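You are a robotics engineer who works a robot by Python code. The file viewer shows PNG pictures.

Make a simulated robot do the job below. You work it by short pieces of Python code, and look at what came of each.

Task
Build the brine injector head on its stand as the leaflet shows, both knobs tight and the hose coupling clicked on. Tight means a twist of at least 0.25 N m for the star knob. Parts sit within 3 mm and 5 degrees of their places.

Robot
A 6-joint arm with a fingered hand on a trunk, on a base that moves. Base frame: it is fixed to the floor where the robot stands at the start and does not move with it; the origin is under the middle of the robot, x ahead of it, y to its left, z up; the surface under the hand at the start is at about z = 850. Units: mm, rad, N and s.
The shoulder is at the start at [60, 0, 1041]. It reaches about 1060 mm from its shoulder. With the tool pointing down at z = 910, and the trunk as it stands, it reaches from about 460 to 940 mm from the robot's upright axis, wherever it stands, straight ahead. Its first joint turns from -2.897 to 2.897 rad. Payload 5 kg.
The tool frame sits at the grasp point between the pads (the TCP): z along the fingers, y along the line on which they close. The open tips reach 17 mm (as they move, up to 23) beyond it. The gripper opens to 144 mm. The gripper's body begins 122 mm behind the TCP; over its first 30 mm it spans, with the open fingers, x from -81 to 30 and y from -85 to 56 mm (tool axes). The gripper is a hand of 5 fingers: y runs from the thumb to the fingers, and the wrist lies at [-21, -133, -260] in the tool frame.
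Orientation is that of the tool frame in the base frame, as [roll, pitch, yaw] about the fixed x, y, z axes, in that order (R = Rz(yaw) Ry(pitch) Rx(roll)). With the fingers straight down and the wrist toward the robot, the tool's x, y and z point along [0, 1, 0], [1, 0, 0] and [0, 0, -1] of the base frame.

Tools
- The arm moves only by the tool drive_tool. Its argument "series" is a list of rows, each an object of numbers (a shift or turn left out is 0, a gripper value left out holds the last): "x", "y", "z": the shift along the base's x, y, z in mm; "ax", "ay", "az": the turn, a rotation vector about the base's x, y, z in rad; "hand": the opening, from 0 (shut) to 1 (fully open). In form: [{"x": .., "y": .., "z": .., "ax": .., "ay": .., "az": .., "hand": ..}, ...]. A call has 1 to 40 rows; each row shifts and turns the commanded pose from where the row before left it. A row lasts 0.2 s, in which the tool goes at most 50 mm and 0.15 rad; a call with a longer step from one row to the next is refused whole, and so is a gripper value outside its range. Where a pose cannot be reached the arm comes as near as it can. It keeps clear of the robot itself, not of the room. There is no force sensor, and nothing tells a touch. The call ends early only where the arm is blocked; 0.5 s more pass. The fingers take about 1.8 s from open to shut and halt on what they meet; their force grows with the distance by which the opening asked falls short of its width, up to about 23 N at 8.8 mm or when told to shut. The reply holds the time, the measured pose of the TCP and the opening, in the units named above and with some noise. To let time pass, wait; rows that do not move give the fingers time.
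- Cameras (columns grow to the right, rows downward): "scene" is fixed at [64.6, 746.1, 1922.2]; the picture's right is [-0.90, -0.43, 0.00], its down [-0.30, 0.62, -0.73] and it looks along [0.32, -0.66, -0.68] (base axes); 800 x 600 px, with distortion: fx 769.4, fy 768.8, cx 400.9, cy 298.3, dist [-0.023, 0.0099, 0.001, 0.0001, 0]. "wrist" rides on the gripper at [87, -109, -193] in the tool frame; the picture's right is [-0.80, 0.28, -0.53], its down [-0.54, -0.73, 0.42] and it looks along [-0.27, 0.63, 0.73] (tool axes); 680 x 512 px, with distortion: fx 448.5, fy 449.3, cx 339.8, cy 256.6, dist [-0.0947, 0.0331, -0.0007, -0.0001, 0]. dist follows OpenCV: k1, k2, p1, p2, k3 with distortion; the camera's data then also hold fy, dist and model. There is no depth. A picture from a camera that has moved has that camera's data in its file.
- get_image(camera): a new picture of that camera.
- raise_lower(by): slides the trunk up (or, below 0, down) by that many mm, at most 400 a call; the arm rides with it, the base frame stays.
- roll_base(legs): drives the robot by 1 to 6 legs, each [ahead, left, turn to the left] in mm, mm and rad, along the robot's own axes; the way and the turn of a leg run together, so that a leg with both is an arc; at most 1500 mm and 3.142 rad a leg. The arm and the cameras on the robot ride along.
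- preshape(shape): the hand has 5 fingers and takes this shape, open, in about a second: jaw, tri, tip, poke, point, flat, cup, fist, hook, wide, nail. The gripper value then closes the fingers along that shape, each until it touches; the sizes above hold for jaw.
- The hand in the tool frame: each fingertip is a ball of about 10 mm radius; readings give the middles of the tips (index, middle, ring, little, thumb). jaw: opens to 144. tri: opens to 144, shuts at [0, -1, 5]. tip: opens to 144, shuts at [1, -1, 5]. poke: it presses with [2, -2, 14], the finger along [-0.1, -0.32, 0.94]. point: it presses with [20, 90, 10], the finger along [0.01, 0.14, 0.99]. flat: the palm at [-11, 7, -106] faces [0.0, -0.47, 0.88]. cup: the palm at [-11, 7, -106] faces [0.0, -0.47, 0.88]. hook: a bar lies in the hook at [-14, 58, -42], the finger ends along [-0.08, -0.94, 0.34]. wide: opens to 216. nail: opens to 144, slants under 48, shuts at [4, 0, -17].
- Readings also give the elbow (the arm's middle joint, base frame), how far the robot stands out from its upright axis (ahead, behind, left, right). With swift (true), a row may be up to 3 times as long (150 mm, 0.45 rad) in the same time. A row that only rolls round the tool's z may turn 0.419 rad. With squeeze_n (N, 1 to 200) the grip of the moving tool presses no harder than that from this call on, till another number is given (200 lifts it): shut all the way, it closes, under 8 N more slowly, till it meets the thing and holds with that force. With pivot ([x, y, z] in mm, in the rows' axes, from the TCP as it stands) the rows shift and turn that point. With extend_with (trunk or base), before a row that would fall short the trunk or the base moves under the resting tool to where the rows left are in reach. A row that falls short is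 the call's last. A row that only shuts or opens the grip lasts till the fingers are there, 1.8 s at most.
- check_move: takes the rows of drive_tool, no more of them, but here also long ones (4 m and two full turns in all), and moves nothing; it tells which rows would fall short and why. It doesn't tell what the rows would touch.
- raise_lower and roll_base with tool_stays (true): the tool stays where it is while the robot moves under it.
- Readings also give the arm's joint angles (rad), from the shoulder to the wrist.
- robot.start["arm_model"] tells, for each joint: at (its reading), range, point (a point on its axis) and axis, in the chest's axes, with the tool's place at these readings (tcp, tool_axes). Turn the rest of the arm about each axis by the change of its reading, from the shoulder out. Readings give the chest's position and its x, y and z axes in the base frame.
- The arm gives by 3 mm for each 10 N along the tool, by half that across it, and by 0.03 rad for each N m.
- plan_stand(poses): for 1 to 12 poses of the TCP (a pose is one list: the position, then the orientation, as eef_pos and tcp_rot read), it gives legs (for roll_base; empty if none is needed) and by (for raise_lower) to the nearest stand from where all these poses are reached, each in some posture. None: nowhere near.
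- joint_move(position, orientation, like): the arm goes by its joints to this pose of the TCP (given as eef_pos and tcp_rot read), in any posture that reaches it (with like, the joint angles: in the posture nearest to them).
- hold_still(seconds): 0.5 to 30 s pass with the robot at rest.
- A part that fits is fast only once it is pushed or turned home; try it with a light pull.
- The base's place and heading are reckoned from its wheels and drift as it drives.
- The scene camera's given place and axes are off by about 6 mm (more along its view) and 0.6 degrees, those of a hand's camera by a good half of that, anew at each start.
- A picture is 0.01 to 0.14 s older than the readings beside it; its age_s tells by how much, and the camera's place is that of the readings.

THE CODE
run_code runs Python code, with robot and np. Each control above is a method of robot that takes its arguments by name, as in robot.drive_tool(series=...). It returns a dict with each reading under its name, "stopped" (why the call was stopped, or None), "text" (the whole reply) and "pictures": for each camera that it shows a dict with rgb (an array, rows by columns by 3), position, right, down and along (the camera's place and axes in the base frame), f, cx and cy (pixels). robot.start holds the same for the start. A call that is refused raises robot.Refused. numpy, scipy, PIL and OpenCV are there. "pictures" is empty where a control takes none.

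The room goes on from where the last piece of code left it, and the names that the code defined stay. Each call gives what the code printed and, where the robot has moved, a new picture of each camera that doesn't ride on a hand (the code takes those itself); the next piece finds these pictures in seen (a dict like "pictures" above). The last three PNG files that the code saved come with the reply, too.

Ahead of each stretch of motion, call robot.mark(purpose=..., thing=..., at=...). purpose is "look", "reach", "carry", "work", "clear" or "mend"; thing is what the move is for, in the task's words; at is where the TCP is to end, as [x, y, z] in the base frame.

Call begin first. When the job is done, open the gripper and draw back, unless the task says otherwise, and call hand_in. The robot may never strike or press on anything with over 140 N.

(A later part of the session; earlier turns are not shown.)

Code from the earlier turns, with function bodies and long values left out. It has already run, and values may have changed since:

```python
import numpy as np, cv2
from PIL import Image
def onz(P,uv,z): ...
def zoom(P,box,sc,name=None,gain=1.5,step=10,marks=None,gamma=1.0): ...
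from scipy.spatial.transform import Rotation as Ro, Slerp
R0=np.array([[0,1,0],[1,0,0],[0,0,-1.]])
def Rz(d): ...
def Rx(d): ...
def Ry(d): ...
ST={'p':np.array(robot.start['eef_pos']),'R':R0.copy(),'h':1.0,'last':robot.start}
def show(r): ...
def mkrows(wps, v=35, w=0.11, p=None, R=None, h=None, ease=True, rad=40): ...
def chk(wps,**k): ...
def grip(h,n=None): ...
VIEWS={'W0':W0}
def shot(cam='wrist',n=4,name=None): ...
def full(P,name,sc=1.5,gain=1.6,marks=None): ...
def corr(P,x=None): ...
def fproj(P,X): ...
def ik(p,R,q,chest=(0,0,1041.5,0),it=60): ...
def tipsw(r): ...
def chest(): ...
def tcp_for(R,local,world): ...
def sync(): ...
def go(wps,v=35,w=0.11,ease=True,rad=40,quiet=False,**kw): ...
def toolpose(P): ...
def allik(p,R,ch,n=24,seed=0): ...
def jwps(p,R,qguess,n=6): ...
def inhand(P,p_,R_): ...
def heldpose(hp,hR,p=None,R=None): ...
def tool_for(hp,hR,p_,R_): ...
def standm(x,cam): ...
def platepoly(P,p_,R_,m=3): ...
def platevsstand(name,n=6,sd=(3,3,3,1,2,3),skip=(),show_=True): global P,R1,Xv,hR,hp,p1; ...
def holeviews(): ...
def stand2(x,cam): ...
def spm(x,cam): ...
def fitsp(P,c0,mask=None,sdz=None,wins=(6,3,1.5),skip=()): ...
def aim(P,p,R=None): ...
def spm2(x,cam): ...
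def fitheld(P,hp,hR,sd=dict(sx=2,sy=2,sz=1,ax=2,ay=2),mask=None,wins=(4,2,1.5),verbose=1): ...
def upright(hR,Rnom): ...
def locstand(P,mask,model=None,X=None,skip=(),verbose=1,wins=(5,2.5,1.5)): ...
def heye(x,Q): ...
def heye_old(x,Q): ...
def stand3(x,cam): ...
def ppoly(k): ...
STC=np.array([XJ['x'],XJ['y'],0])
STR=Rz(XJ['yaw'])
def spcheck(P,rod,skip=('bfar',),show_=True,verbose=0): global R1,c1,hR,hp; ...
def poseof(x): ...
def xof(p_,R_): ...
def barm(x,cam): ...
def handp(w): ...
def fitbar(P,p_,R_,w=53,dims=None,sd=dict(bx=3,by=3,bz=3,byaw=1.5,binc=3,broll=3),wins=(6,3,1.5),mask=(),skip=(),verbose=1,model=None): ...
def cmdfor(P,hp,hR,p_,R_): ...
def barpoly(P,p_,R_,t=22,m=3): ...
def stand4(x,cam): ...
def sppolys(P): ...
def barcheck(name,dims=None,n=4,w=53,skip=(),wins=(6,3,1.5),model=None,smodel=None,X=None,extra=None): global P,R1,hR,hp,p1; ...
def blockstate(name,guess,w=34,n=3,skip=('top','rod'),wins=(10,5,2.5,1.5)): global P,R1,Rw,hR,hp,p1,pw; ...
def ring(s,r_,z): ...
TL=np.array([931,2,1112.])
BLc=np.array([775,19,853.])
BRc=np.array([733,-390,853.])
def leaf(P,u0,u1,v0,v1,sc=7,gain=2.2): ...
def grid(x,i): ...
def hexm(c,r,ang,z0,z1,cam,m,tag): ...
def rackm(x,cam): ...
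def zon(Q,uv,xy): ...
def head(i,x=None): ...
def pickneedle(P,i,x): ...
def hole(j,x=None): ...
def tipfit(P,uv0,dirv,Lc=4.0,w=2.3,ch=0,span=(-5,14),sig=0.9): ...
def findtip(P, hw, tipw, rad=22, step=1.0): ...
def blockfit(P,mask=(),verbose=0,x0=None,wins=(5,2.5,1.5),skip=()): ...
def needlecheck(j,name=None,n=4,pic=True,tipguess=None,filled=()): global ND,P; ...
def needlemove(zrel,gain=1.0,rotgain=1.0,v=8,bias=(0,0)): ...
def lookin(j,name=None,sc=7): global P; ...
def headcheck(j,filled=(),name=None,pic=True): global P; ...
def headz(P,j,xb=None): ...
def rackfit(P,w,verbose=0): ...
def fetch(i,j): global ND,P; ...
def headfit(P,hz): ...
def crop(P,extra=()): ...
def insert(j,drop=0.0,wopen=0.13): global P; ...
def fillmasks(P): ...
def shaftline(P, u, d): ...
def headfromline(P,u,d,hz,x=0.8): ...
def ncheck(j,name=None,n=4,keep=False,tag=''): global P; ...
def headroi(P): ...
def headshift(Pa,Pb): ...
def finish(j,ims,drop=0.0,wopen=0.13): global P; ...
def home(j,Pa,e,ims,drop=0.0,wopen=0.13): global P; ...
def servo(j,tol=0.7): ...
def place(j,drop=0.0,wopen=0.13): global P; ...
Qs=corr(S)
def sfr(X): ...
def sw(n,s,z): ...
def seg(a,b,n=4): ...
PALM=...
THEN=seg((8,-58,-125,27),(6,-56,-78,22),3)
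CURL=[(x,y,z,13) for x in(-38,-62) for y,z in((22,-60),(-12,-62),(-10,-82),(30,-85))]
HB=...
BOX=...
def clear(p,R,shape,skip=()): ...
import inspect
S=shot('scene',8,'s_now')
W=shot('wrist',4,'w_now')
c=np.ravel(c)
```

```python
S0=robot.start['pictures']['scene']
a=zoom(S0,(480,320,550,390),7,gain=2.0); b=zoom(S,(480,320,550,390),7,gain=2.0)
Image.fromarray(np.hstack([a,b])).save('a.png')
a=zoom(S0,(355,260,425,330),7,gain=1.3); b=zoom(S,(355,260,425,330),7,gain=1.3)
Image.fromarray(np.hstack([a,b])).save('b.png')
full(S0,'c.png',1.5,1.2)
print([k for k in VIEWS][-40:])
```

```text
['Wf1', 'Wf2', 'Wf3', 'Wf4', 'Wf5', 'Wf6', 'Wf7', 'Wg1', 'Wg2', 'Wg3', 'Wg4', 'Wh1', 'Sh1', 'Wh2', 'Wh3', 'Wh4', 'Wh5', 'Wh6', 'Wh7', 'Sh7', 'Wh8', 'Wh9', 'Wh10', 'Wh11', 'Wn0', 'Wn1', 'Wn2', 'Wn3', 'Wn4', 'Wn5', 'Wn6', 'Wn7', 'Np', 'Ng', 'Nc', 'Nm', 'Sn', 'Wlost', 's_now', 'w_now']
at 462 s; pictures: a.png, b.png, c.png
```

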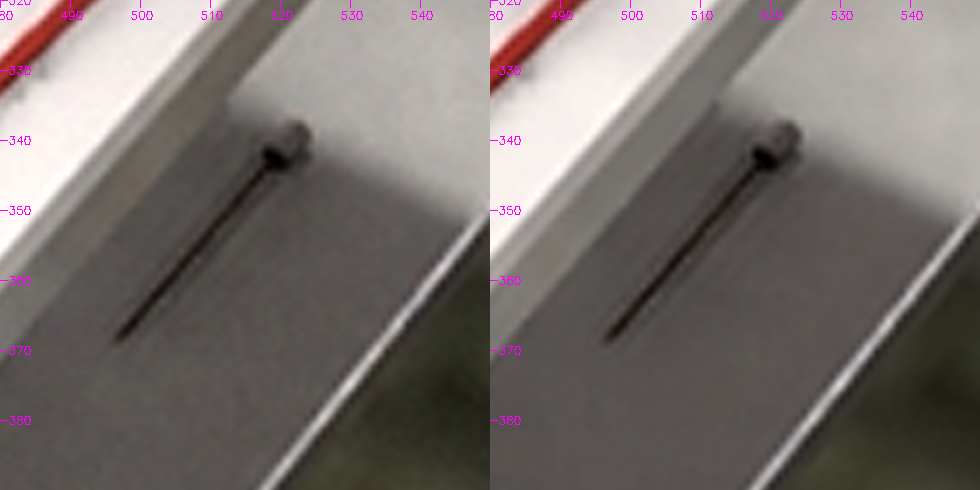

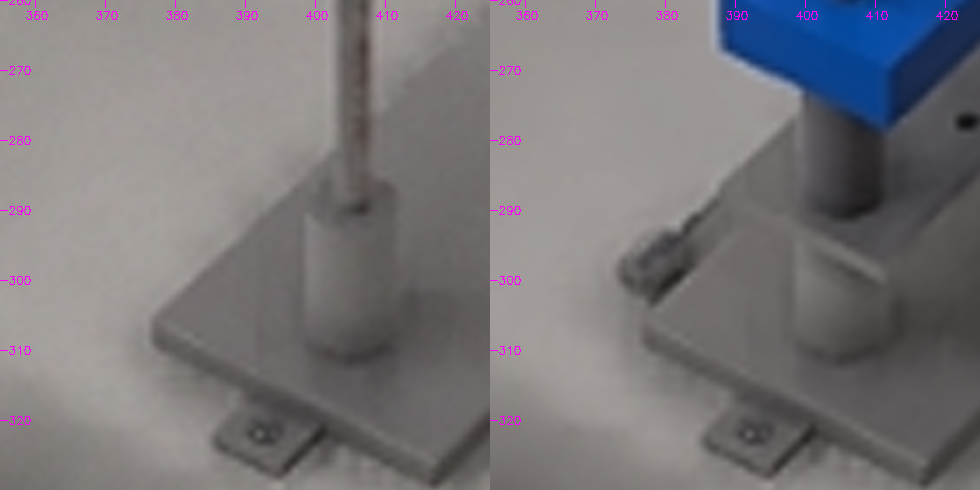

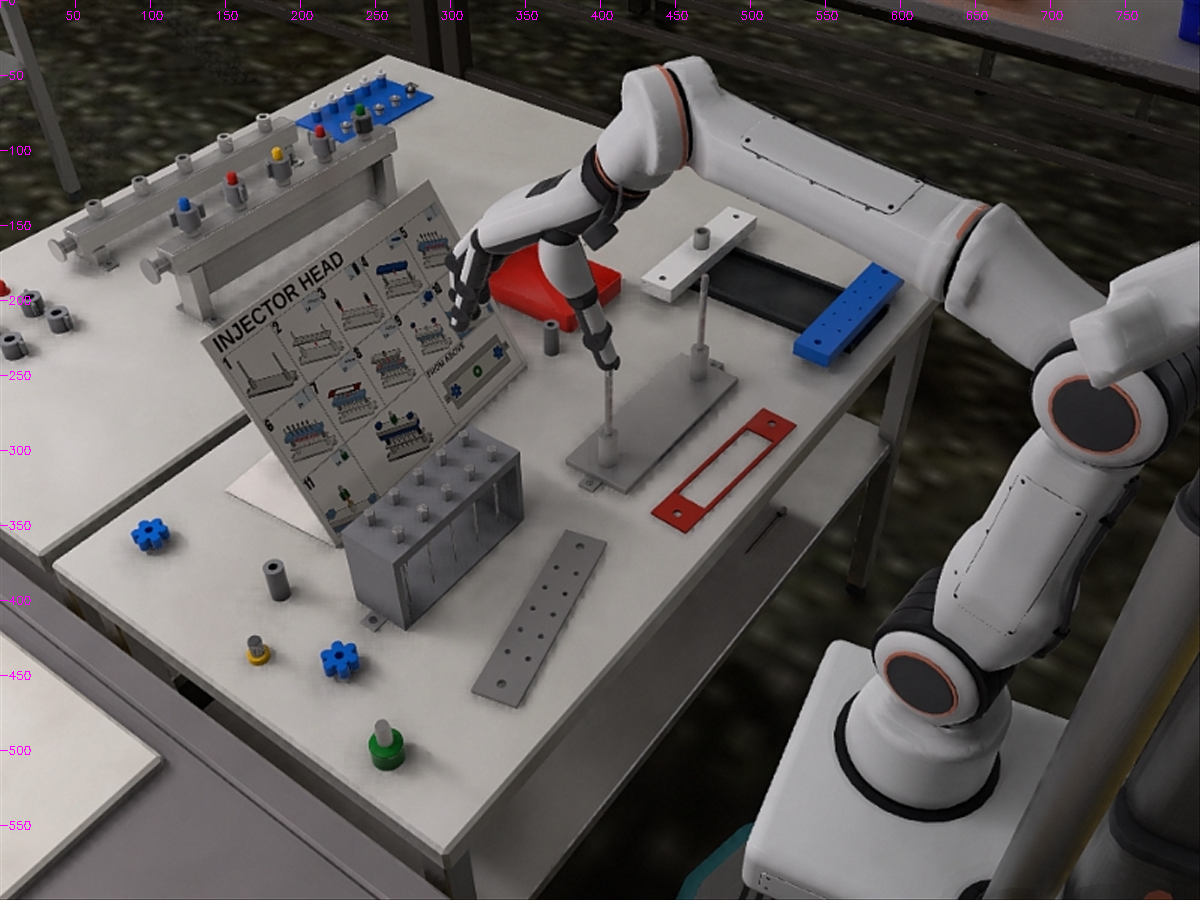

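```python
fd=np.array([-0.1,-0.32,0.94]); BALL=np.array([2,-2,4.])
res=[]
for yaw in range(-90,91,15):
    for lean in range(0,50,5):
        for side in range(-30,31,10):
            R=STR@Ry(lean)@Rx(side)@Rz(yaw)@R0
            p=sw(55,113,868)-R@BALL
            H=np.array(HB['poke'],float); 
            c=clear(p,R,'poke',skip=('table','base'))
            m=min(c.values())
            X=p+H[:,:3]@R.T; tz=np.sort(X[:,2]-H[:,3]-852)[1]
            f=STR.T@R@fd
            if m>=10: res.append((round(float(np.degrees(np.arctan2(-f[0],-f[2]))),1),yaw,lean,side,m,round(tz),round(np.degrees(Ro.from_matrix(R@ST['R'].T).magnitude()))))
res.sort()
for y in range(-90,91,15):
    print([r for r in res if r[1]==y][:3])
```

```text
[]
[(55.4, -75, 45, -10, 10, 14, 84)]
[(54.3, -60, 40, -10, 13, 14, 71), (54.4, -60, 40, -20, 13, 14, 69), (54.7, -60, 40, 0, 12, 14, 73)]
[(52.3, -45, 35, -10, 14, 15, 57), (52.5, -45, 35, 0, 13, 15, 59), (53.3, -45, 35, 10, 14, 14, 62)]
[(44.2, -30, 25, -10, 12, 18, 41), (44.8, -30, 25, -20, 12, 17, 42), (49.2, -30, 30, -10, 17, 16, 44)]
[(47.5, -15, 25, -30, 10, 15, 41), (50.9, -15, 30, -20, 13, 15, 40), (52.5, -15, 30, -30, 12, 13, 44)]
[(52.7, 0, 30, -30, 11, 13, 45), (57.7, 0, 35, -30, 15, 12, 49), (58.7, 0, 40, 10, 16, 14, 45)]
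[(56.5, 15, 40, 10, 15, 15, 46), (56.7, 15, 40, 20, 12, 9, 48), (56.8, 15, 40, 0, 17, 15, 46)]
[(48.2, 30, 35, 10, 10, 18, 48), (48.6, 30, 35, 0, 12, 17, 49), (49.4, 30, 35, -10, 14, 16, 52)]
[(39.0, 45, 30, 10, 10, 21, 54), (39.4, 45, 30, 0, 11, 20, 56), (40.1, 45, 30, -10, 13, 18, 59)]
[(29.2, 60, 25, 20, 10, 23, 64), (29.3, 60, 25, 10, 14, 23, 64), (29.5, 60, 25, 0, 14, 21, 66)]
[(13.8, 75, 15, -30, 13, 17, 86), (14.0, 75, 15, -20, 12, 19, 82), (14.1, 75, 15, -10, 12, 21, 79)]
[(1.3, 90, 10, -30, 18, 17, 98), (2.6, 90, 10, -20, 15, 20, 95), (3.4, 90, 10, -10, 13, 22, 92)]
at 462 s; pictures: none, as the robot has not moved
```

```python
RP=STR@Ry(29)@Rx(-10)@Rz(-30)@R0
p1=sw(100,113,1085)-RP@BALL; p2=sw(72,113,905)-RP@BALL
wps=[(p1,RP),(sw(92,113,960)-RP@BALL,None),(p2,None)]
rows,_,_,_=mkrows(wps,v=35,w=0.11)
p=ST['p'].copy();R=ST['R'].copy()
for r_ in rows:
    p=p+[r_['x'],r_['y'],r_['z']]; R=Ro.from_rotvec([r_['ax'],r_['ay'],r_['az']]).as_matrix()@R
    print(sfr(p).round(),clear(p,R,'poke'))
chk(wps)
```

```text
[  -6.   68. 1125.] {'rodLt': 84, 'heads': 104, 'block': 122, 'rodL': 146}
[  10.   74. 1120.] {'rodLt': 77, 'heads': 99, 'block': 117, 'rodL': 140}
[  26.   80. 1114.] {'rodLt': 72, 'heads': 94, 'block': 112, 'rodL': 135}
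[  42.   87. 1109.] {'rodLt': 71, 'heads': 91, 'block': 107, 'rodL': 131}
[  57.   93. 1104.] {'rodLt': 73, 'heads': 91, 'block': 104, 'rodL': 129}
[  73.   99. 1098.] {'rodLt': 80, 'heads': 95, 'block': 104, 'rodL': 130}
[  89.  105. 1092.] {'rodLt': 88, 'heads': 100, 'block': 105, 'rodL': 132}
[  98.  110. 1077.] {'rodLt': 89, 'heads': 97, 'block': 98, 'rodL': 125}
[ 100.  111. 1051.] {'block': 81, 'rodLt': 84, 'heads': 85, 'rodL': 107}
[  98.  111. 1018.] {'block': 62, 'heads': 75, 'rodLt': 80, 'rodL': 85}
[ 96. 111. 985.] {'block': 55, 'rodL': 71, 'heads': 73, 'rodLt': 76}
[ 90. 111. 952.] {'block': 48, 'guide': 56, 'heads': 59, 'rodL': 64}
[ 79. 111. 921.] {'block': 33, 'guide': 38, 'heads': 44, 'rodL': 51}
[ 75. 111. 909.] {'block': 28, 'guide': 33, 'base': 38, 'heads': 39}
14 every row is in reach
fingertips at the last pose, as now bent (base frame): [[621.0, -257.0, 896.0], [609.0, -276.0, 906.0], [636.0, -277.0, 1001.0], [631.0, -288.0, 1013.0], [606.0, -256.0, 907.0]]
at 462 s; pictures: scene
```

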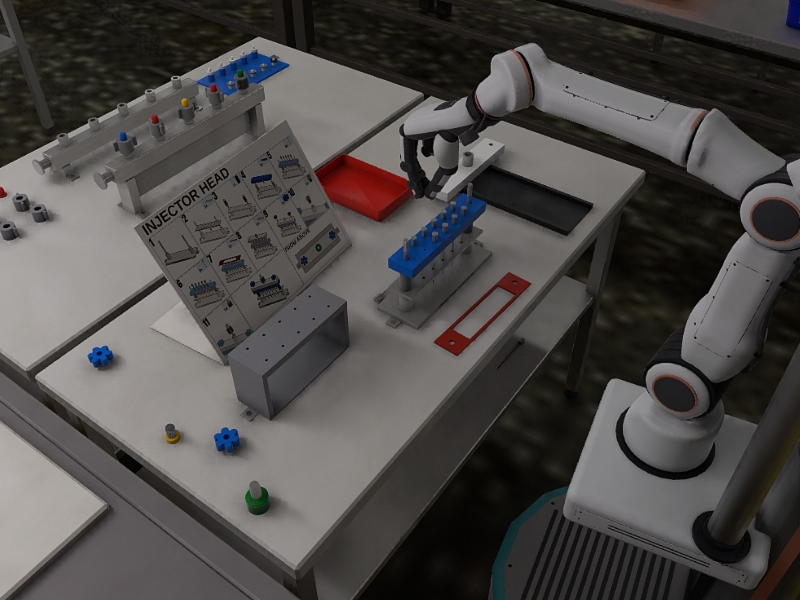

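```python
robot.mark(purpose='mend',thing='dropped needle',at=[float(v) for v in p2])
r=robot.preshape(shape='poke'); ST['h']=1.0; show(r)
print(r['text'][:600])
r=go(wps)
W=shot('wrist',4,'Wp1'); S=shot('scene',6,'Sp1')
full(W,'a.png',1.5,1.6)
zoom(S,(300,170,440,330),6,'b.png',gain=1.3)
```

```text
t 463.4 pos [ 518.  -291.8 1126. ] err [-0.2   0.59 -1.32] rot err mrad [ 0.2 -2.  -2.2] w 0.1 stop None
  tips [[1.8, 5.1, 5.6], [-13.2, -4.8, -62.0], [-35.1, -10.9, -69.9], [-53.6, -12.3, -81.6], [18.4, -0.5, -51.3]] q [0.248, -0.222, 0.0, 1.798, -0.206, 0.993, -0.354]
t: 463.4
eef_pos: [518.0, -291.8, 1126.0]
tcp_rot: [3.073, 0.0, 1.4]
width: 0.1
shape: poke
fingertips: [[1.8, 5.1, 5.6], [-13.2, -4.8, -62.0], [-35.1, -10.9, -69.9], [-53.6, -12.3, -81.6], [18.4, -0.5, -51.3]]
joint angles: [0.248, -0.222, 0.0, 1.798, -0.206, 0.993, -0.354]
elbow: [-31.8, -189.7, 1337.6]
trunk travel left (down, up): [-396.0, 194.0]
robot x, y, heading: [-51.2, -201.0, 0.009]
stands out: [632.0, 319.0, 319.0, 319.0]
chest position: [-54.9, -200.5, 987.5]
chest axes: [[1.0, 0.0084, -0.0004], [-0.0084, 1.0, -0.0002], [0.0004, 0.0002, 1.0]]
t 466.7 pos [ 614.2 -263.7  907. ] err [ 2.51 -1.72 -1.51] rot err mrad [-2.3 -2.2  5.7] w 0.1 stop None
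  tips [[3.1, 1.0, 4.1], [-13.7, -5.1, -67.0], [-35.7, -10.2, -78.2], [-53.3, -13.2, -86.8], [7.4, -4.8, -59.2]] q [-0.031, 0.586, 0.0, 1.26, -0.942, 1.566, 0.225]
at 467 s; pictures: scene, a.png, b.png
```

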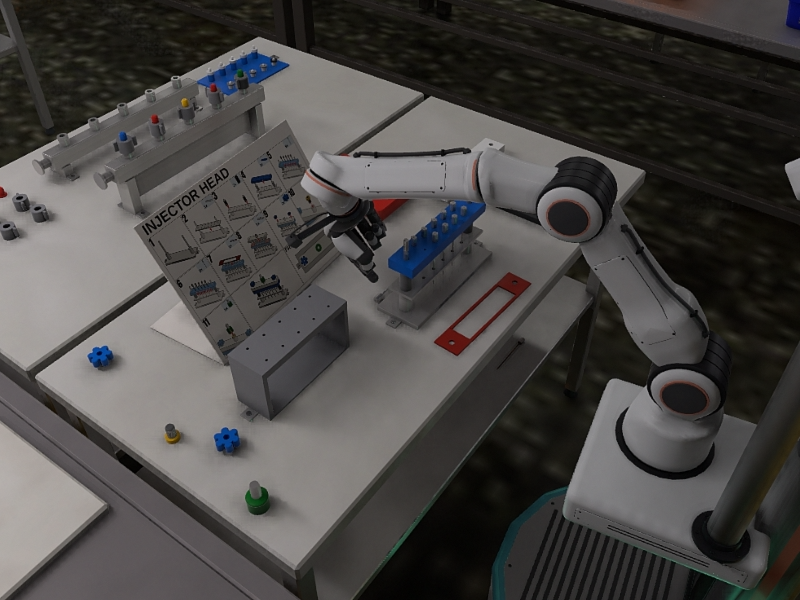

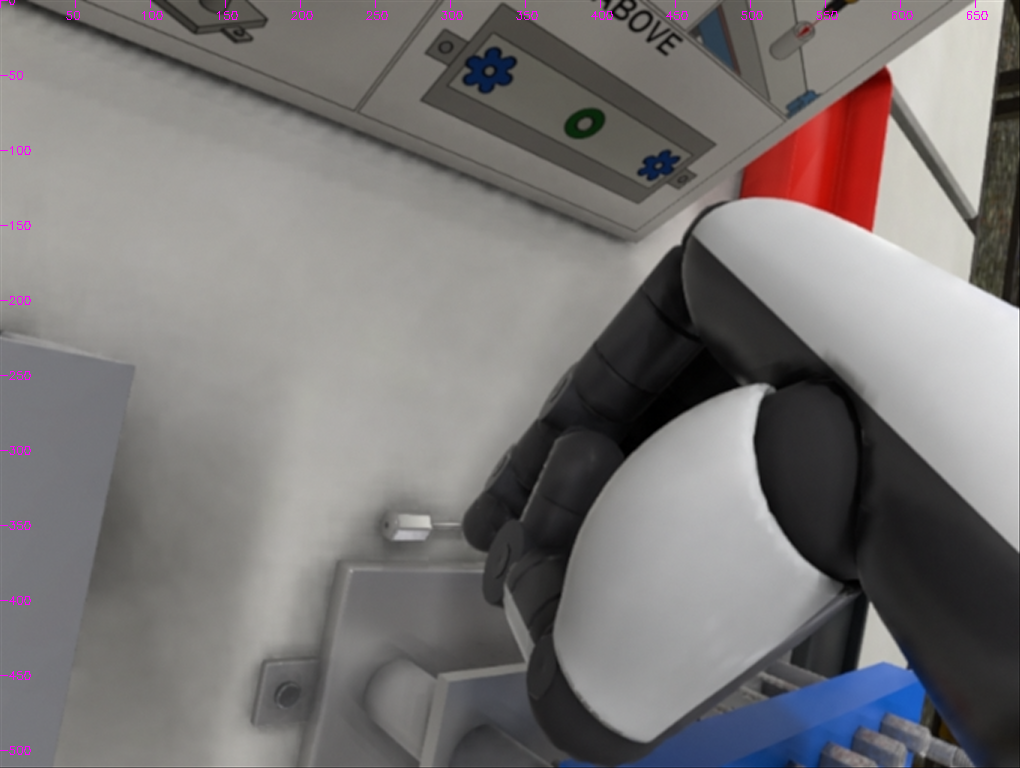

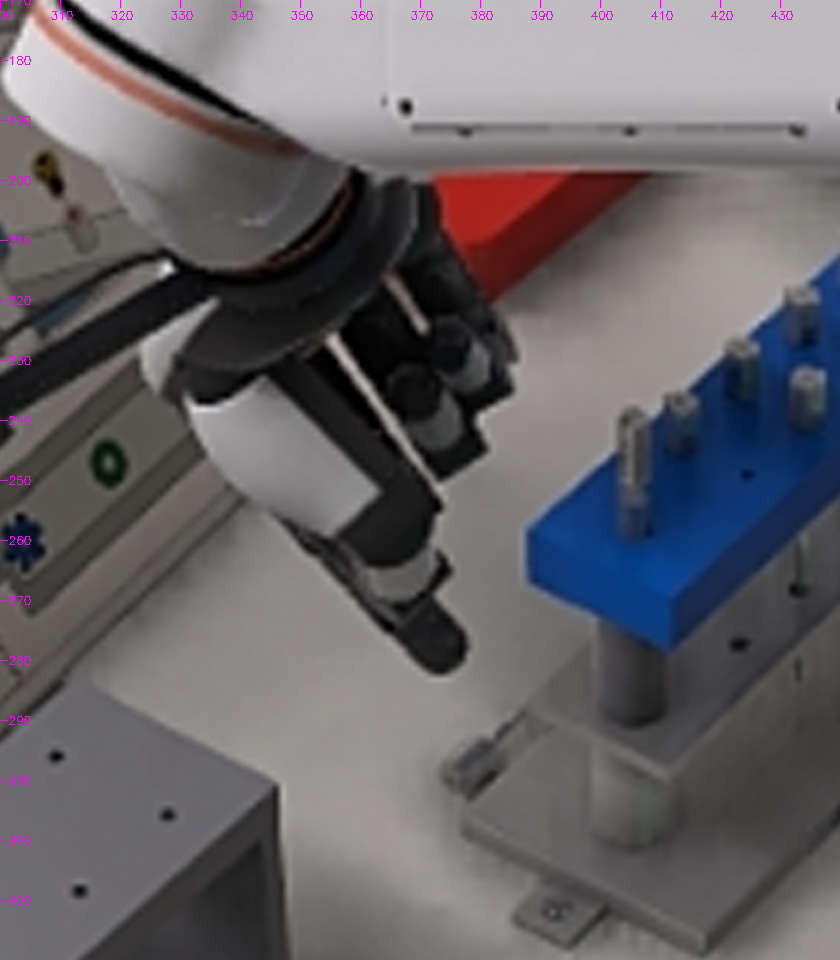

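```python
Q=corr(W)
zoom(W,(215,320,335,400),8,'a.png',gain=1.5)
for nm,uv,z in [('head',(272,351.5),857.5),('head end',(258,351.5),857.5),('head foot',(287,351),857.5),('shaft',(306,350.5),857),('plate corner',(227,375),862),('plate edge',(315,375.5),862)]:
    print(nm,sfr(np.ravel(onz(Q,uv,z))).round(1))
print('tips',sfr(tipsw(ST['last'])).round(1))
pt,Rt=toolpose(W); print(sfr(pt).round(1))
```

```text
head [ 64.6 114.1 857.5]
head end [ 64.1 123.9 857.5]
head foot [ 65.5 103.  857.5]
shaft [ 66.4  87.7 857. ]
plate corner [ 51.1 144.  862. ]
plate edge [ 51.7  80.4 862. ]
tips [[  77.5  111.2  902. ]
 [ 100.3  112.4  971.6]
 [  93.6   98.1  991.3]
 [  88.9   86.1 1006.3]
 [ 104.4  128.9  956.9]]
[ 76.4 109.9 907.5]
at 467 s; pictures: a.png
```

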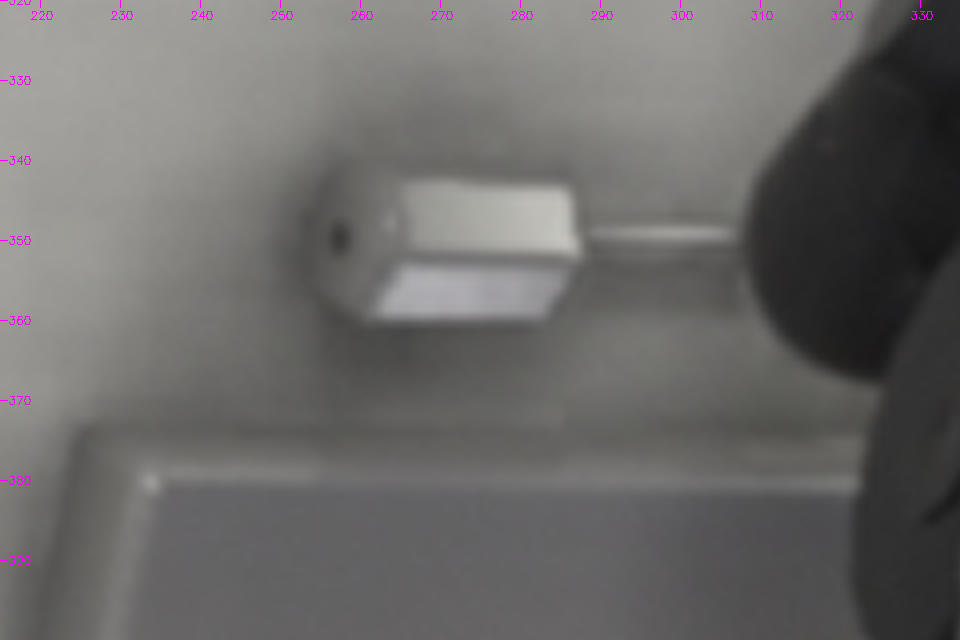

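```python
BALL=np.array([3.1,0.5,4.1]); T=np.array([71.5,-4.])
def pk(n,s,z,lean,yaw=-30,side=-10):
    R=STR@Ry(lean)@Rx(side)@Rz(yaw)@R0; return sw(n,s,z)-R@BALL,R
L=[pk(56,114,878,31),pk(55.5,114,871.5,31),pk(60,114,867,30),pk(65,114,864,28)]
for ph,lean in [(12,22),(22,15),(32,9),(43,4)]:
    a=np.radians(ph); c=T+118*np.r_[np.sin(a),np.cos(a)]-14*np.r_[np.cos(a),-np.sin(a)]
    L.append(pk(c[0],c[1],864,lean,-30-ph*0.25,-10+ph*0.2))
for p,R in L: print(sfr(p+R@BALL).round(1),clear(p,R,'poke',skip=('table','base')))
wps=[aim(W,p,R) for p,R in L]
print(wps[0][0]-L[0][0], Ro.from_matrix(wps[0][1]@L[0][1].T).as_rotvec())
chk(wps,v=10,w=0.05)
```

```text
[ 56. 114. 878.] {'block': 16, 'guide': 24, 'rodL': 30, 'heads': 31}
[ 55.5 114.  871.5] {'block': 17, 'guide': 19, 'rodL': 30, 'heads': 35}
[ 60. 114. 867.] {'guide': 19, 'block': 20, 'rodL': 33, 'heads': 40}
[ 65. 114. 864.] {'guide': 20, 'block': 22, 'rodL': 35, 'heads': 43}
[ 82.3 114.3 864. ] {'block': 29, 'guide': 31, 'rodL': 44, 'heads': 47}
[102.7 110.7 864. ] {'block': 37, 'guide': 40, 'rodLt': 47, 'heads': 49}
[122.2 103.5 864. ] {'rodLt': 41, 'heads': 44, 'block': 46, 'guide': 46}
[141.7  91.8 864. ] {'rodLt': 38, 'heads': 43, 'block': 46, 'leaflet': 55}
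[-1.39  1.31  1.01] [ 0.  0. -0.]
17 every row is in reach
fingertips at the last pose, as now bent (base frame): [[675.0, -291.0, 862.0], [664.0, -296.0, 935.0], [644.0, -306.0, 948.0], [630.0, -315.0, 958.0], [680.0, -283.0, 926.0]]
at 467 s; pictures: scene
```

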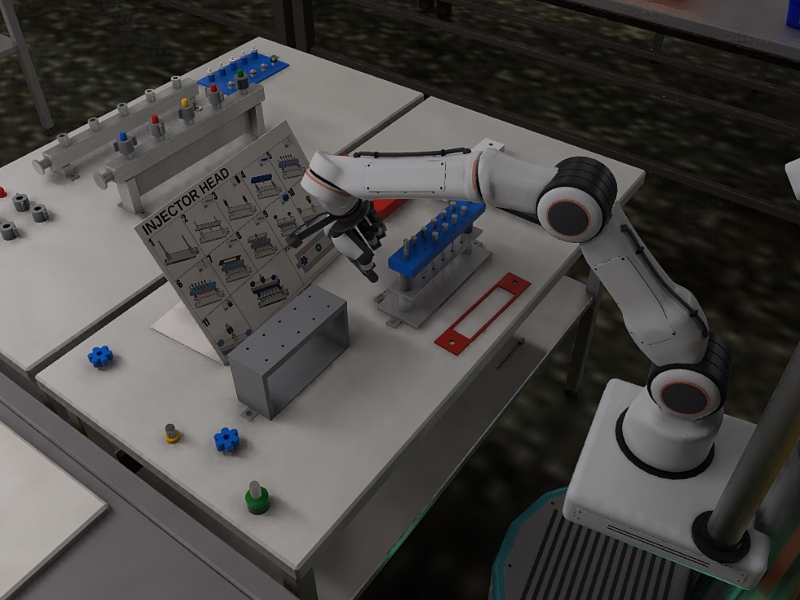

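```python
robot.mark(purpose='mend',thing='dropped needle',at=[float(v) for v in L[1][0]])
r=go([aim(W,*pk(56,114,882,30.5)),aim(W,*pk(55.5,114,873,30.5))],v=10,w=0.05)
W=shot('wrist',4,'Wp2'); S=shot('scene',6,'Sp2'); pt,Rt=toolpose(W)
print(sfr(pt+Rt@np.array(r['fingertips'][0])).round(1),sfr(tipsw(r))[0].round(1))
zoom(W,(240,280,400,440),6,'a.png',gain=2.0)
zoom(S,(350,260,410,320),12,'b.png',gain=1.3)
```

```text
t 468.2 pos [ 593.7 -256.8  876.6] err [ 1.63 -0.6  -2.26] rot err mrad [ 1.  -1.4  0.8] w 0.1 stop None
  tips [[3.1, 1.0, 4.1], [-13.7, -5.1, -67.0], [-35.7, -10.2, -78.2], [-53.3, -13.2, -86.8], [7.4, -4.8, -59.2]] q [-0.04, 0.571, 0.0, 1.361, -0.918, 1.506, 0.29]
[ 55.1 115.1 872.7] [ 56.  114.5 871.6]
at 468 s; pictures: scene, a.png, b.png
```

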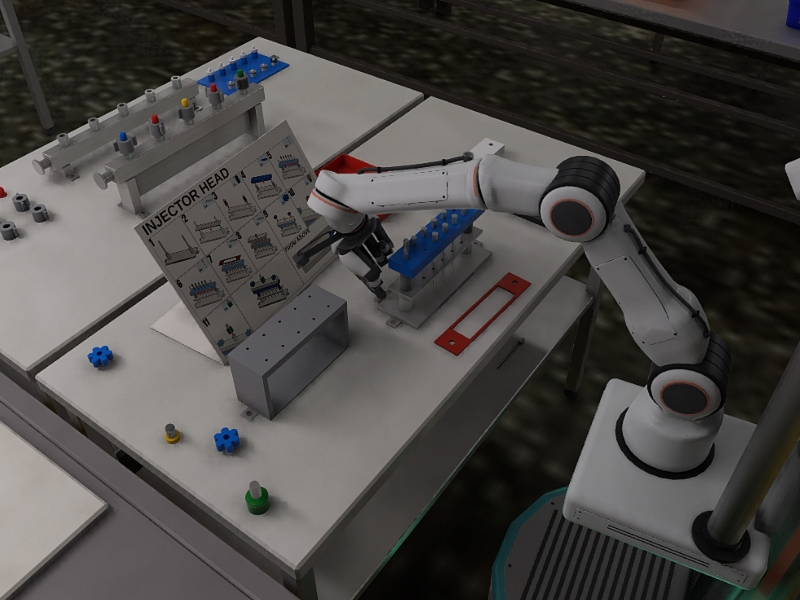

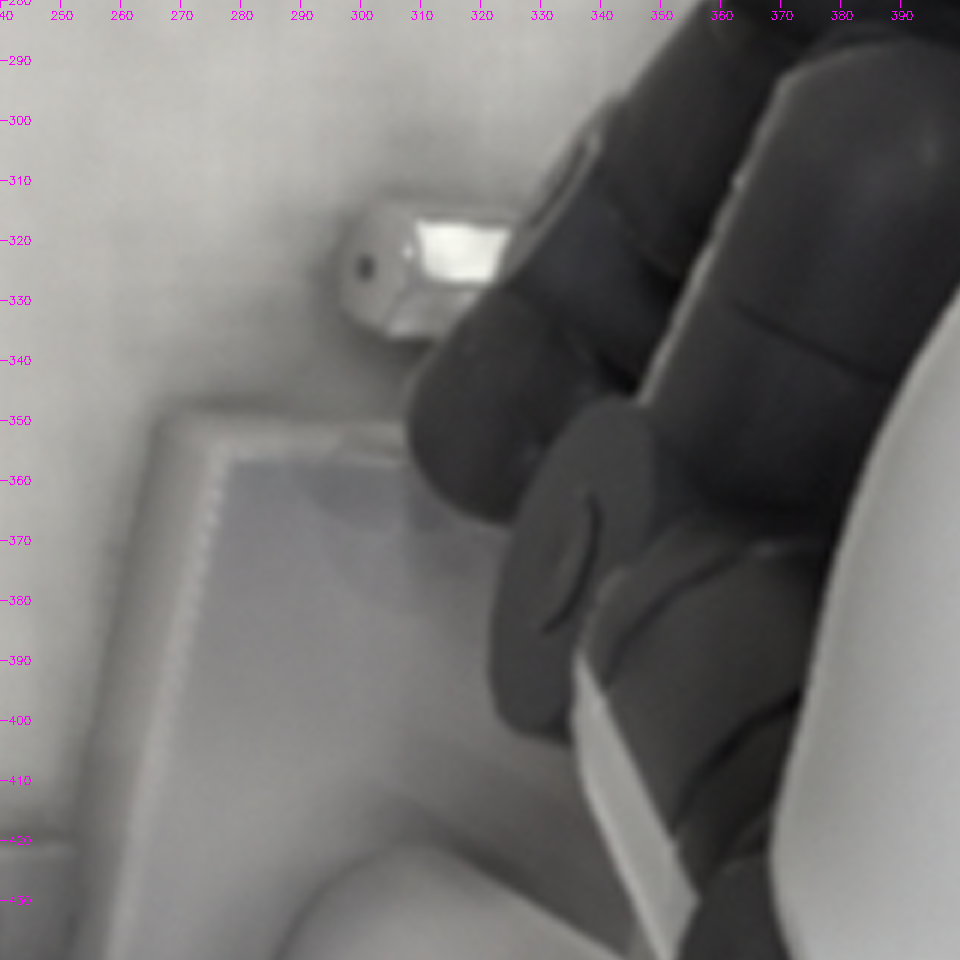

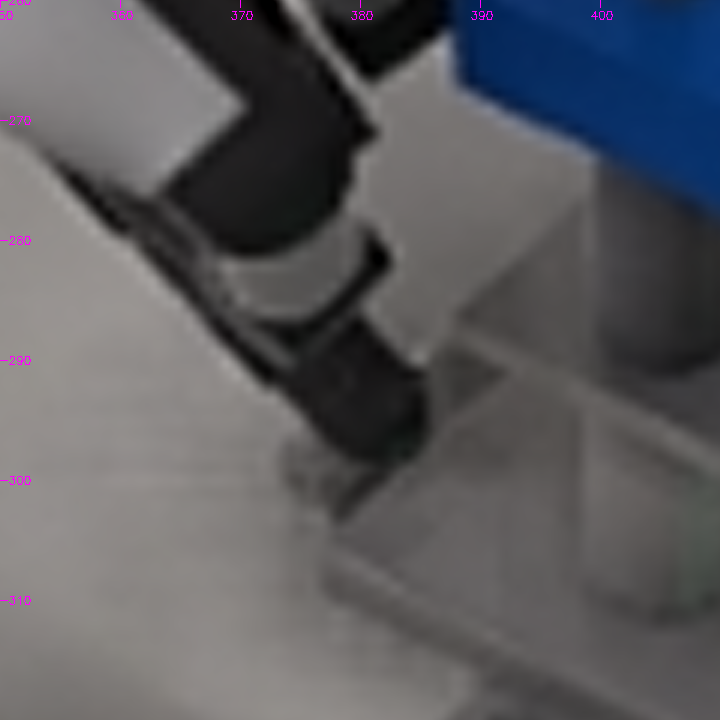

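```python
robot.mark(purpose='mend',thing='dropped needle',at=[float(v) for v in L[-1][0]])
r=go([aim(W,*pk(56.5,114,869.5,30.5)),aim(W,*pk(60.5,114,865.5,30)),aim(W,*pk(66,114,863.5,28.5)),aim(W,*pk(82,114,863.5,22,-33,-7.6))],v=5,w=0.04,rad=3)
W=shot('wrist',4,'Wp3'); pt,Rt=toolpose(W)
print(sfr(pt+Rt@np.array(r['fingertips'][0])).round(1),sfr(tipsw(r))[0].round(1))
zoom(W,(240,280,400,440),6,'a.png',gain=2.0)
S=shot('scene',6,'Sp3'); zoom(S,(340,255,410,320),11,'b.png',gain=1.3)
```

```text
t 470.2 pos [ 620.3 -260.5  867.9] err [ 2.4   1.62 -1.59] rot err mrad [-2.1 -3.3  3.6] w 0.1 stop None
  tips [[3.0, -0.3, 4.0], [-13.7, -5.1, -67.0], [-35.7, -10.2, -78.2], [-53.3, -13.2, -86.8], [7.4, -4.8, -59.2]] q [-0.04, 0.541, 0.0, 1.428, -0.911, 1.333, 0.511]
[ 82.1 115.1 862.2] [ 82.7 116.  863.4]
at 470 s; pictures: scene, a.png, b.png
```

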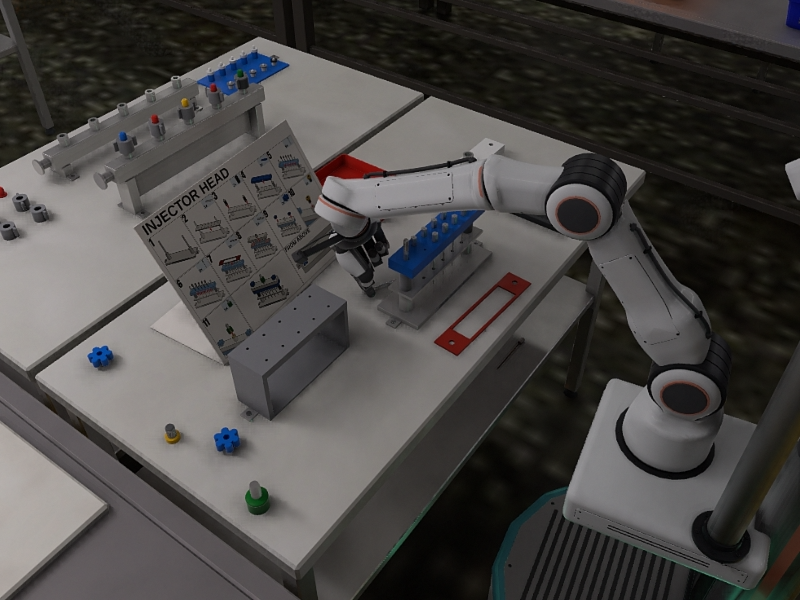

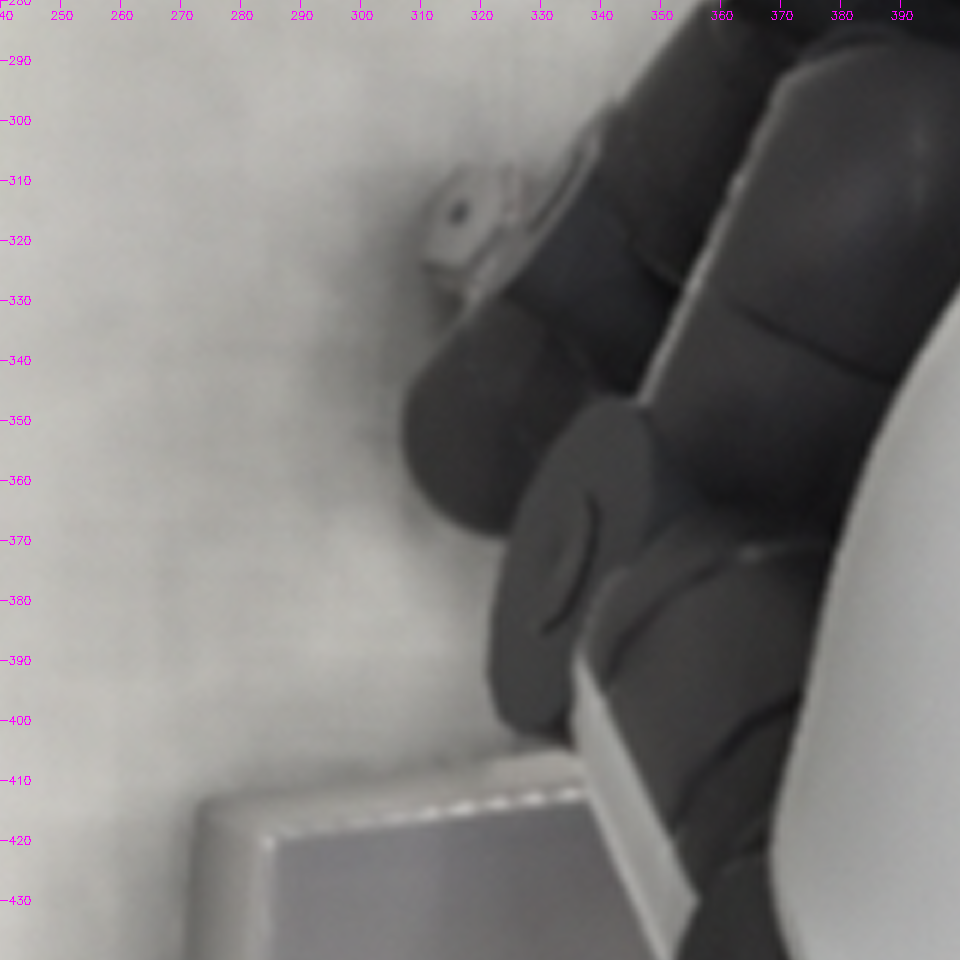

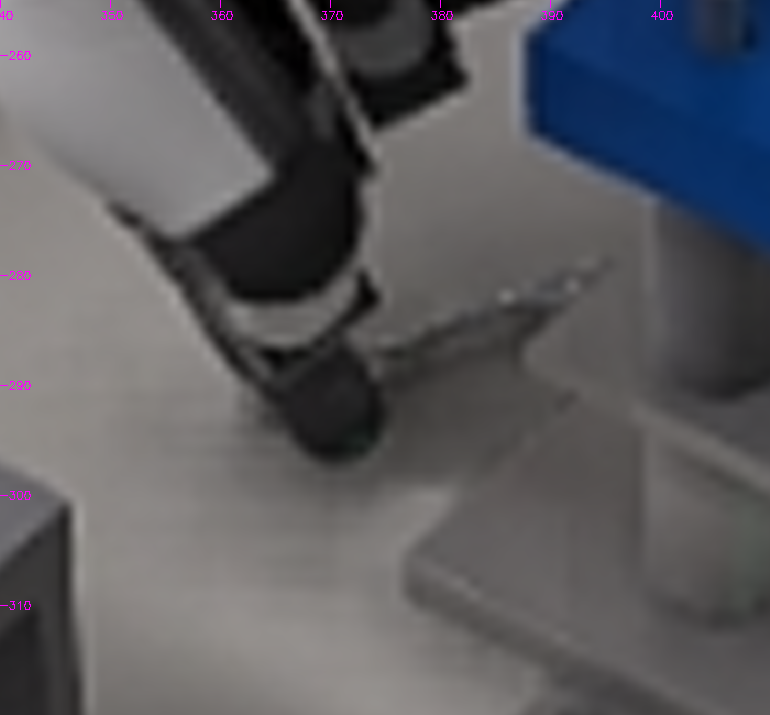

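```python
Qs=corr(S); Q=corr(W)
for uv in [(374,287.5),(380,285),(386,282.2),(392,280.5),(395,279)]:
    print(uv,[sfr(np.ravel(onz(Qs,uv,z))).round(1)[:2] for z in(856,865,880)])
print('head end',sfr(np.ravel(onz(Q,(316.6,315.5),857.5))).round(1), 'before',sfr(np.ravel(onz(corr(VIEWS['Wp2']),(301,324.5),857.5))).round(1))
S=shot('scene',16,'Sp3'); 
a=zoom(S,(355,255,425,320),11,gain=1.8); b=zoom(VIEWS['Sp2'],(355,255,425,320),11,gain=1.8); Image.fromarray(np.hstack([a,b])).save('b.png')
full(W,'a.png',1.5,1.6)
```

```text
(374, 287.5) [array([89.9, 88.9]), array([83.8, 96.7]), array([ 73.6, 109.7])]
(380, 285) [array([84.5, 75.6]), array([78.4, 83.5]), array([68.3, 96.6])]
(386, 282.2) [array([79.5, 61.4]), array([73.5, 69.4]), array([63.5, 82.7])]
(392, 280.5) [array([72.5, 49.8]), array([66.6, 58. ]), array([56.7, 71.5])]
(395, 279) [array([70.2, 42.4]), array([64.3, 50.6]), array([54.4, 64.2])]
head end [101.5 119.9 857.5] before [ 65.2 124.1 857.5]
at 470 s; pictures: b.png, a.png
```

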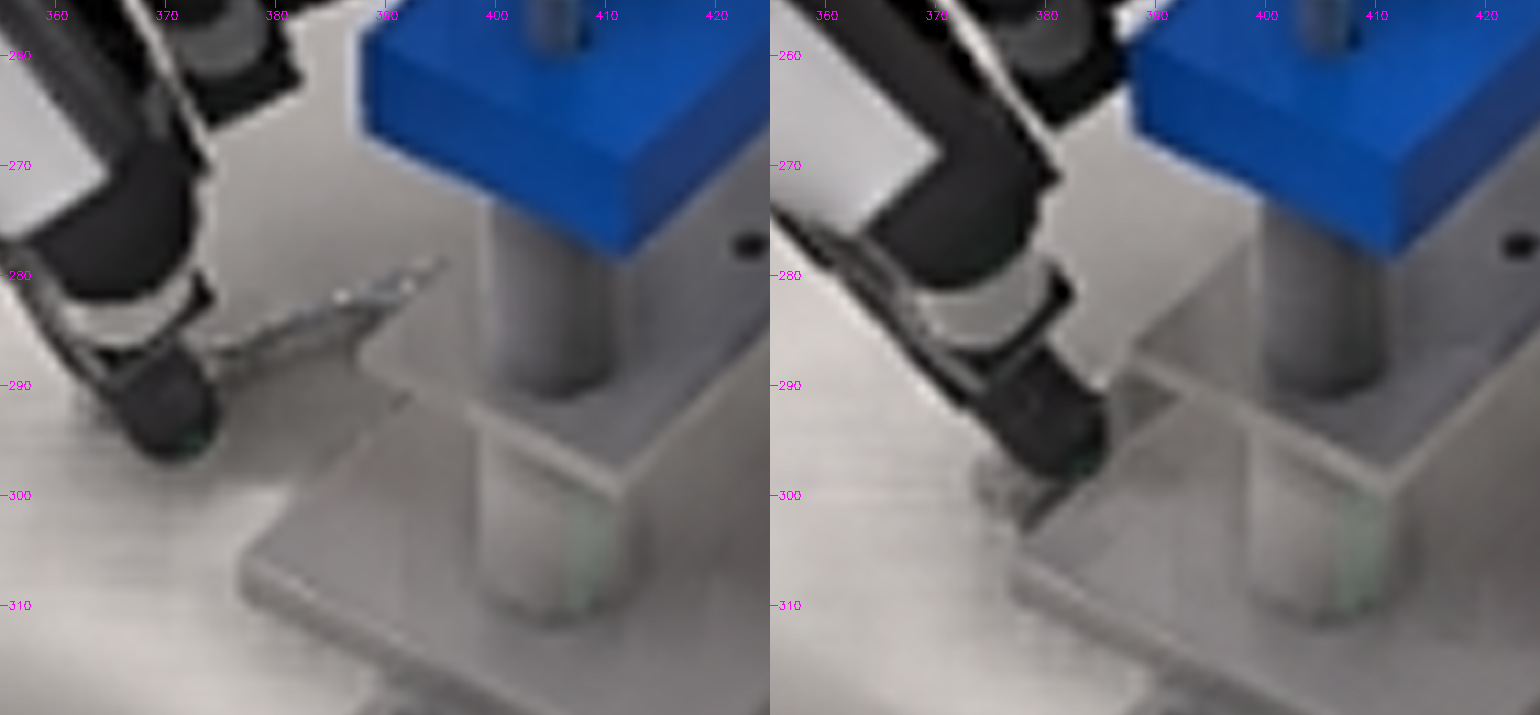

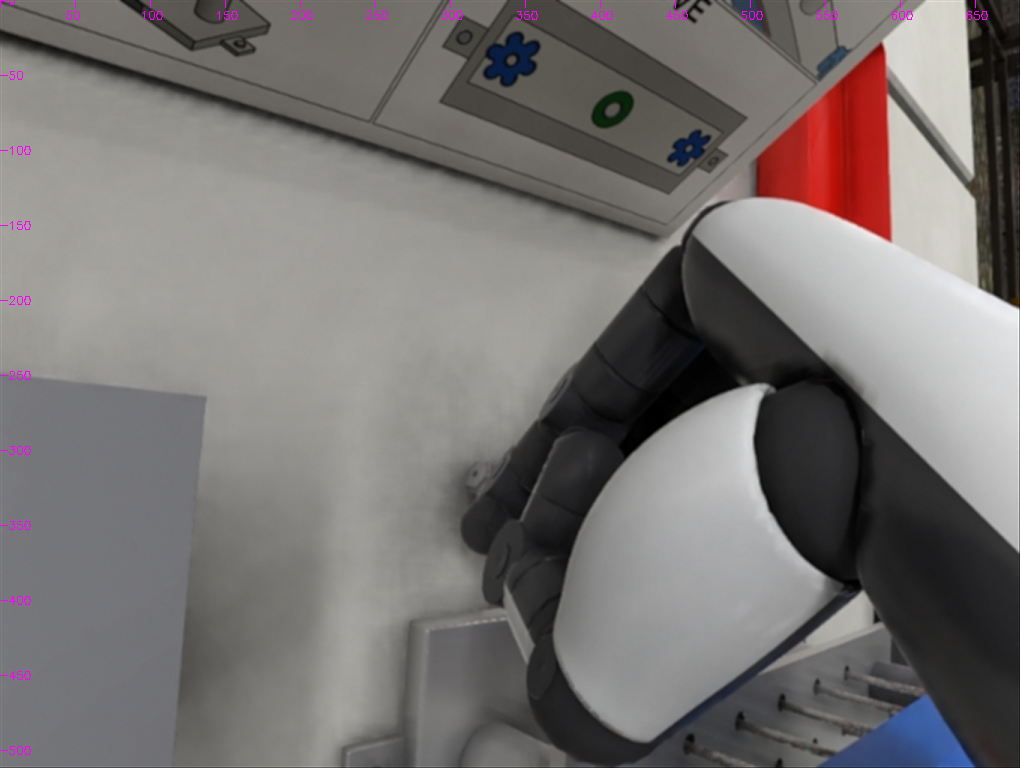

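```python
T=np.array([52,2.])
for ph in (30,35,40,45,50,55):
    a=np.radians(ph); c=T+119*np.r_[np.sin(a),np.cos(a)]
    R=STR@Rz(-ph)@R0; p=sw(c[0],c[1],862)-R@[4,0,-17]
    print(ph,c.round(),clear(p,R,'nail',skip=('table',)), ik(p,R,ST['last']['joint angles'],chest(),it=150)[0].round(2))
```

```text
30 [112. 105.] {'rodLt': -16, 'block': 0, 'heads': 2, 'base': 11} [ 0.03  0.36  0.    1.81 -0.94  0.67  1.07]
35 [120.  99.] {'rodLt': -5, 'block': 4, 'heads': 8, 'base': 21} [ 0.02  0.4   0.    1.76 -0.97  0.75  1.13]
40 [128.  93.] {'rodLt': 5, 'block': 9, 'heads': 14, 'base': 31} [ 0.02  0.43  0.    1.71 -0.99  0.82  1.18]
45 [136.  86.] {'block': 15, 'rodLt': 16, 'heads': 20, 'leaflet': 34} [ 0.01  0.47  0.    1.65 -1.01  0.9   1.21]
50 [143.  78.] {'block': 20, 'heads': 26, 'rodLt': 26, 'leaflet': 31} [ 0.02  0.5   0.    1.6  -1.03  0.98  1.25]
55 [149.  70.] {'block': 26, 'leaflet': 28, 'heads': 31, 'rodLt': 36} [ 0.02  0.54  0.    1.54 -1.04  1.06  1.27]
at 470 s; pictures: none, as the robot has not moved
```

```python
L=[]
for ph,lean in [(31,16),(39,10),(48,5)]:
    a=np.radians(ph); c=T+117*np.r_[np.sin(a),np.cos(a)]-15*np.r_[np.cos(a),-np.sin(a)]
    L.append(pk(c[0],c[1],864.5,lean,-33-(ph-23)*0.5,-7.6+(ph-23)*0.3))
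for p,R in L: print(sfr(p+R@BALL).round(1),clear(p,R,'poke',skip=('table','base')))
robot.mark(purpose='mend',thing='dropped needle',at=[float(v) for v in L[-1][0]])
r=go([aim(W,*x) for x in L],v=8,w=0.05,rad=5)
W=shot('wrist',4,'Wp4'); pt,Rt=toolpose(W)
print(sfr(pt+Rt@np.array(r['fingertips'][0])).round(1),sfr(tipsw(r))[0].round(1))
zoom(W,(240,280,400,440),6,'a.png',gain=2.0)
S=shot('scene',10,'Sp4'); zoom(S,(325,245,415,320),11,'b.png',gain=1.6)
```

```text
[ 99.4 110.  864.5] {'block': 35, 'guide': 38, 'rodLt': 48, 'heads': 49}
[114.  102.4 864.5] {'guide': 38, 'block': 39, 'rodLt': 39, 'heads': 39}
[128.9  91.4 864.5] {'heads': 34, 'rodLt': 34, 'block': 39, 'guide': 41}
t 472.7 pos [ 659.6 -292.3  870.1] err [ 2.06  0.37 -1.45] rot err mrad [-1.6 -2.4 -1. ] w 0.1 stop None
  tips [[3.2, 1.5, 4.5], [-13.7, -5.1, -67.0], [-35.7, -10.2, -78.2], [-53.3, -13.2, -86.8], [7.4, -4.8, -59.2]] q [0.007, 0.478, 0.0, 1.543, -0.944, 1.077, 1.012]
[130.3  91.2 865.4] [130.1  90.4 865.3]
at 473 s; pictures: scene, a.png, b.png
```

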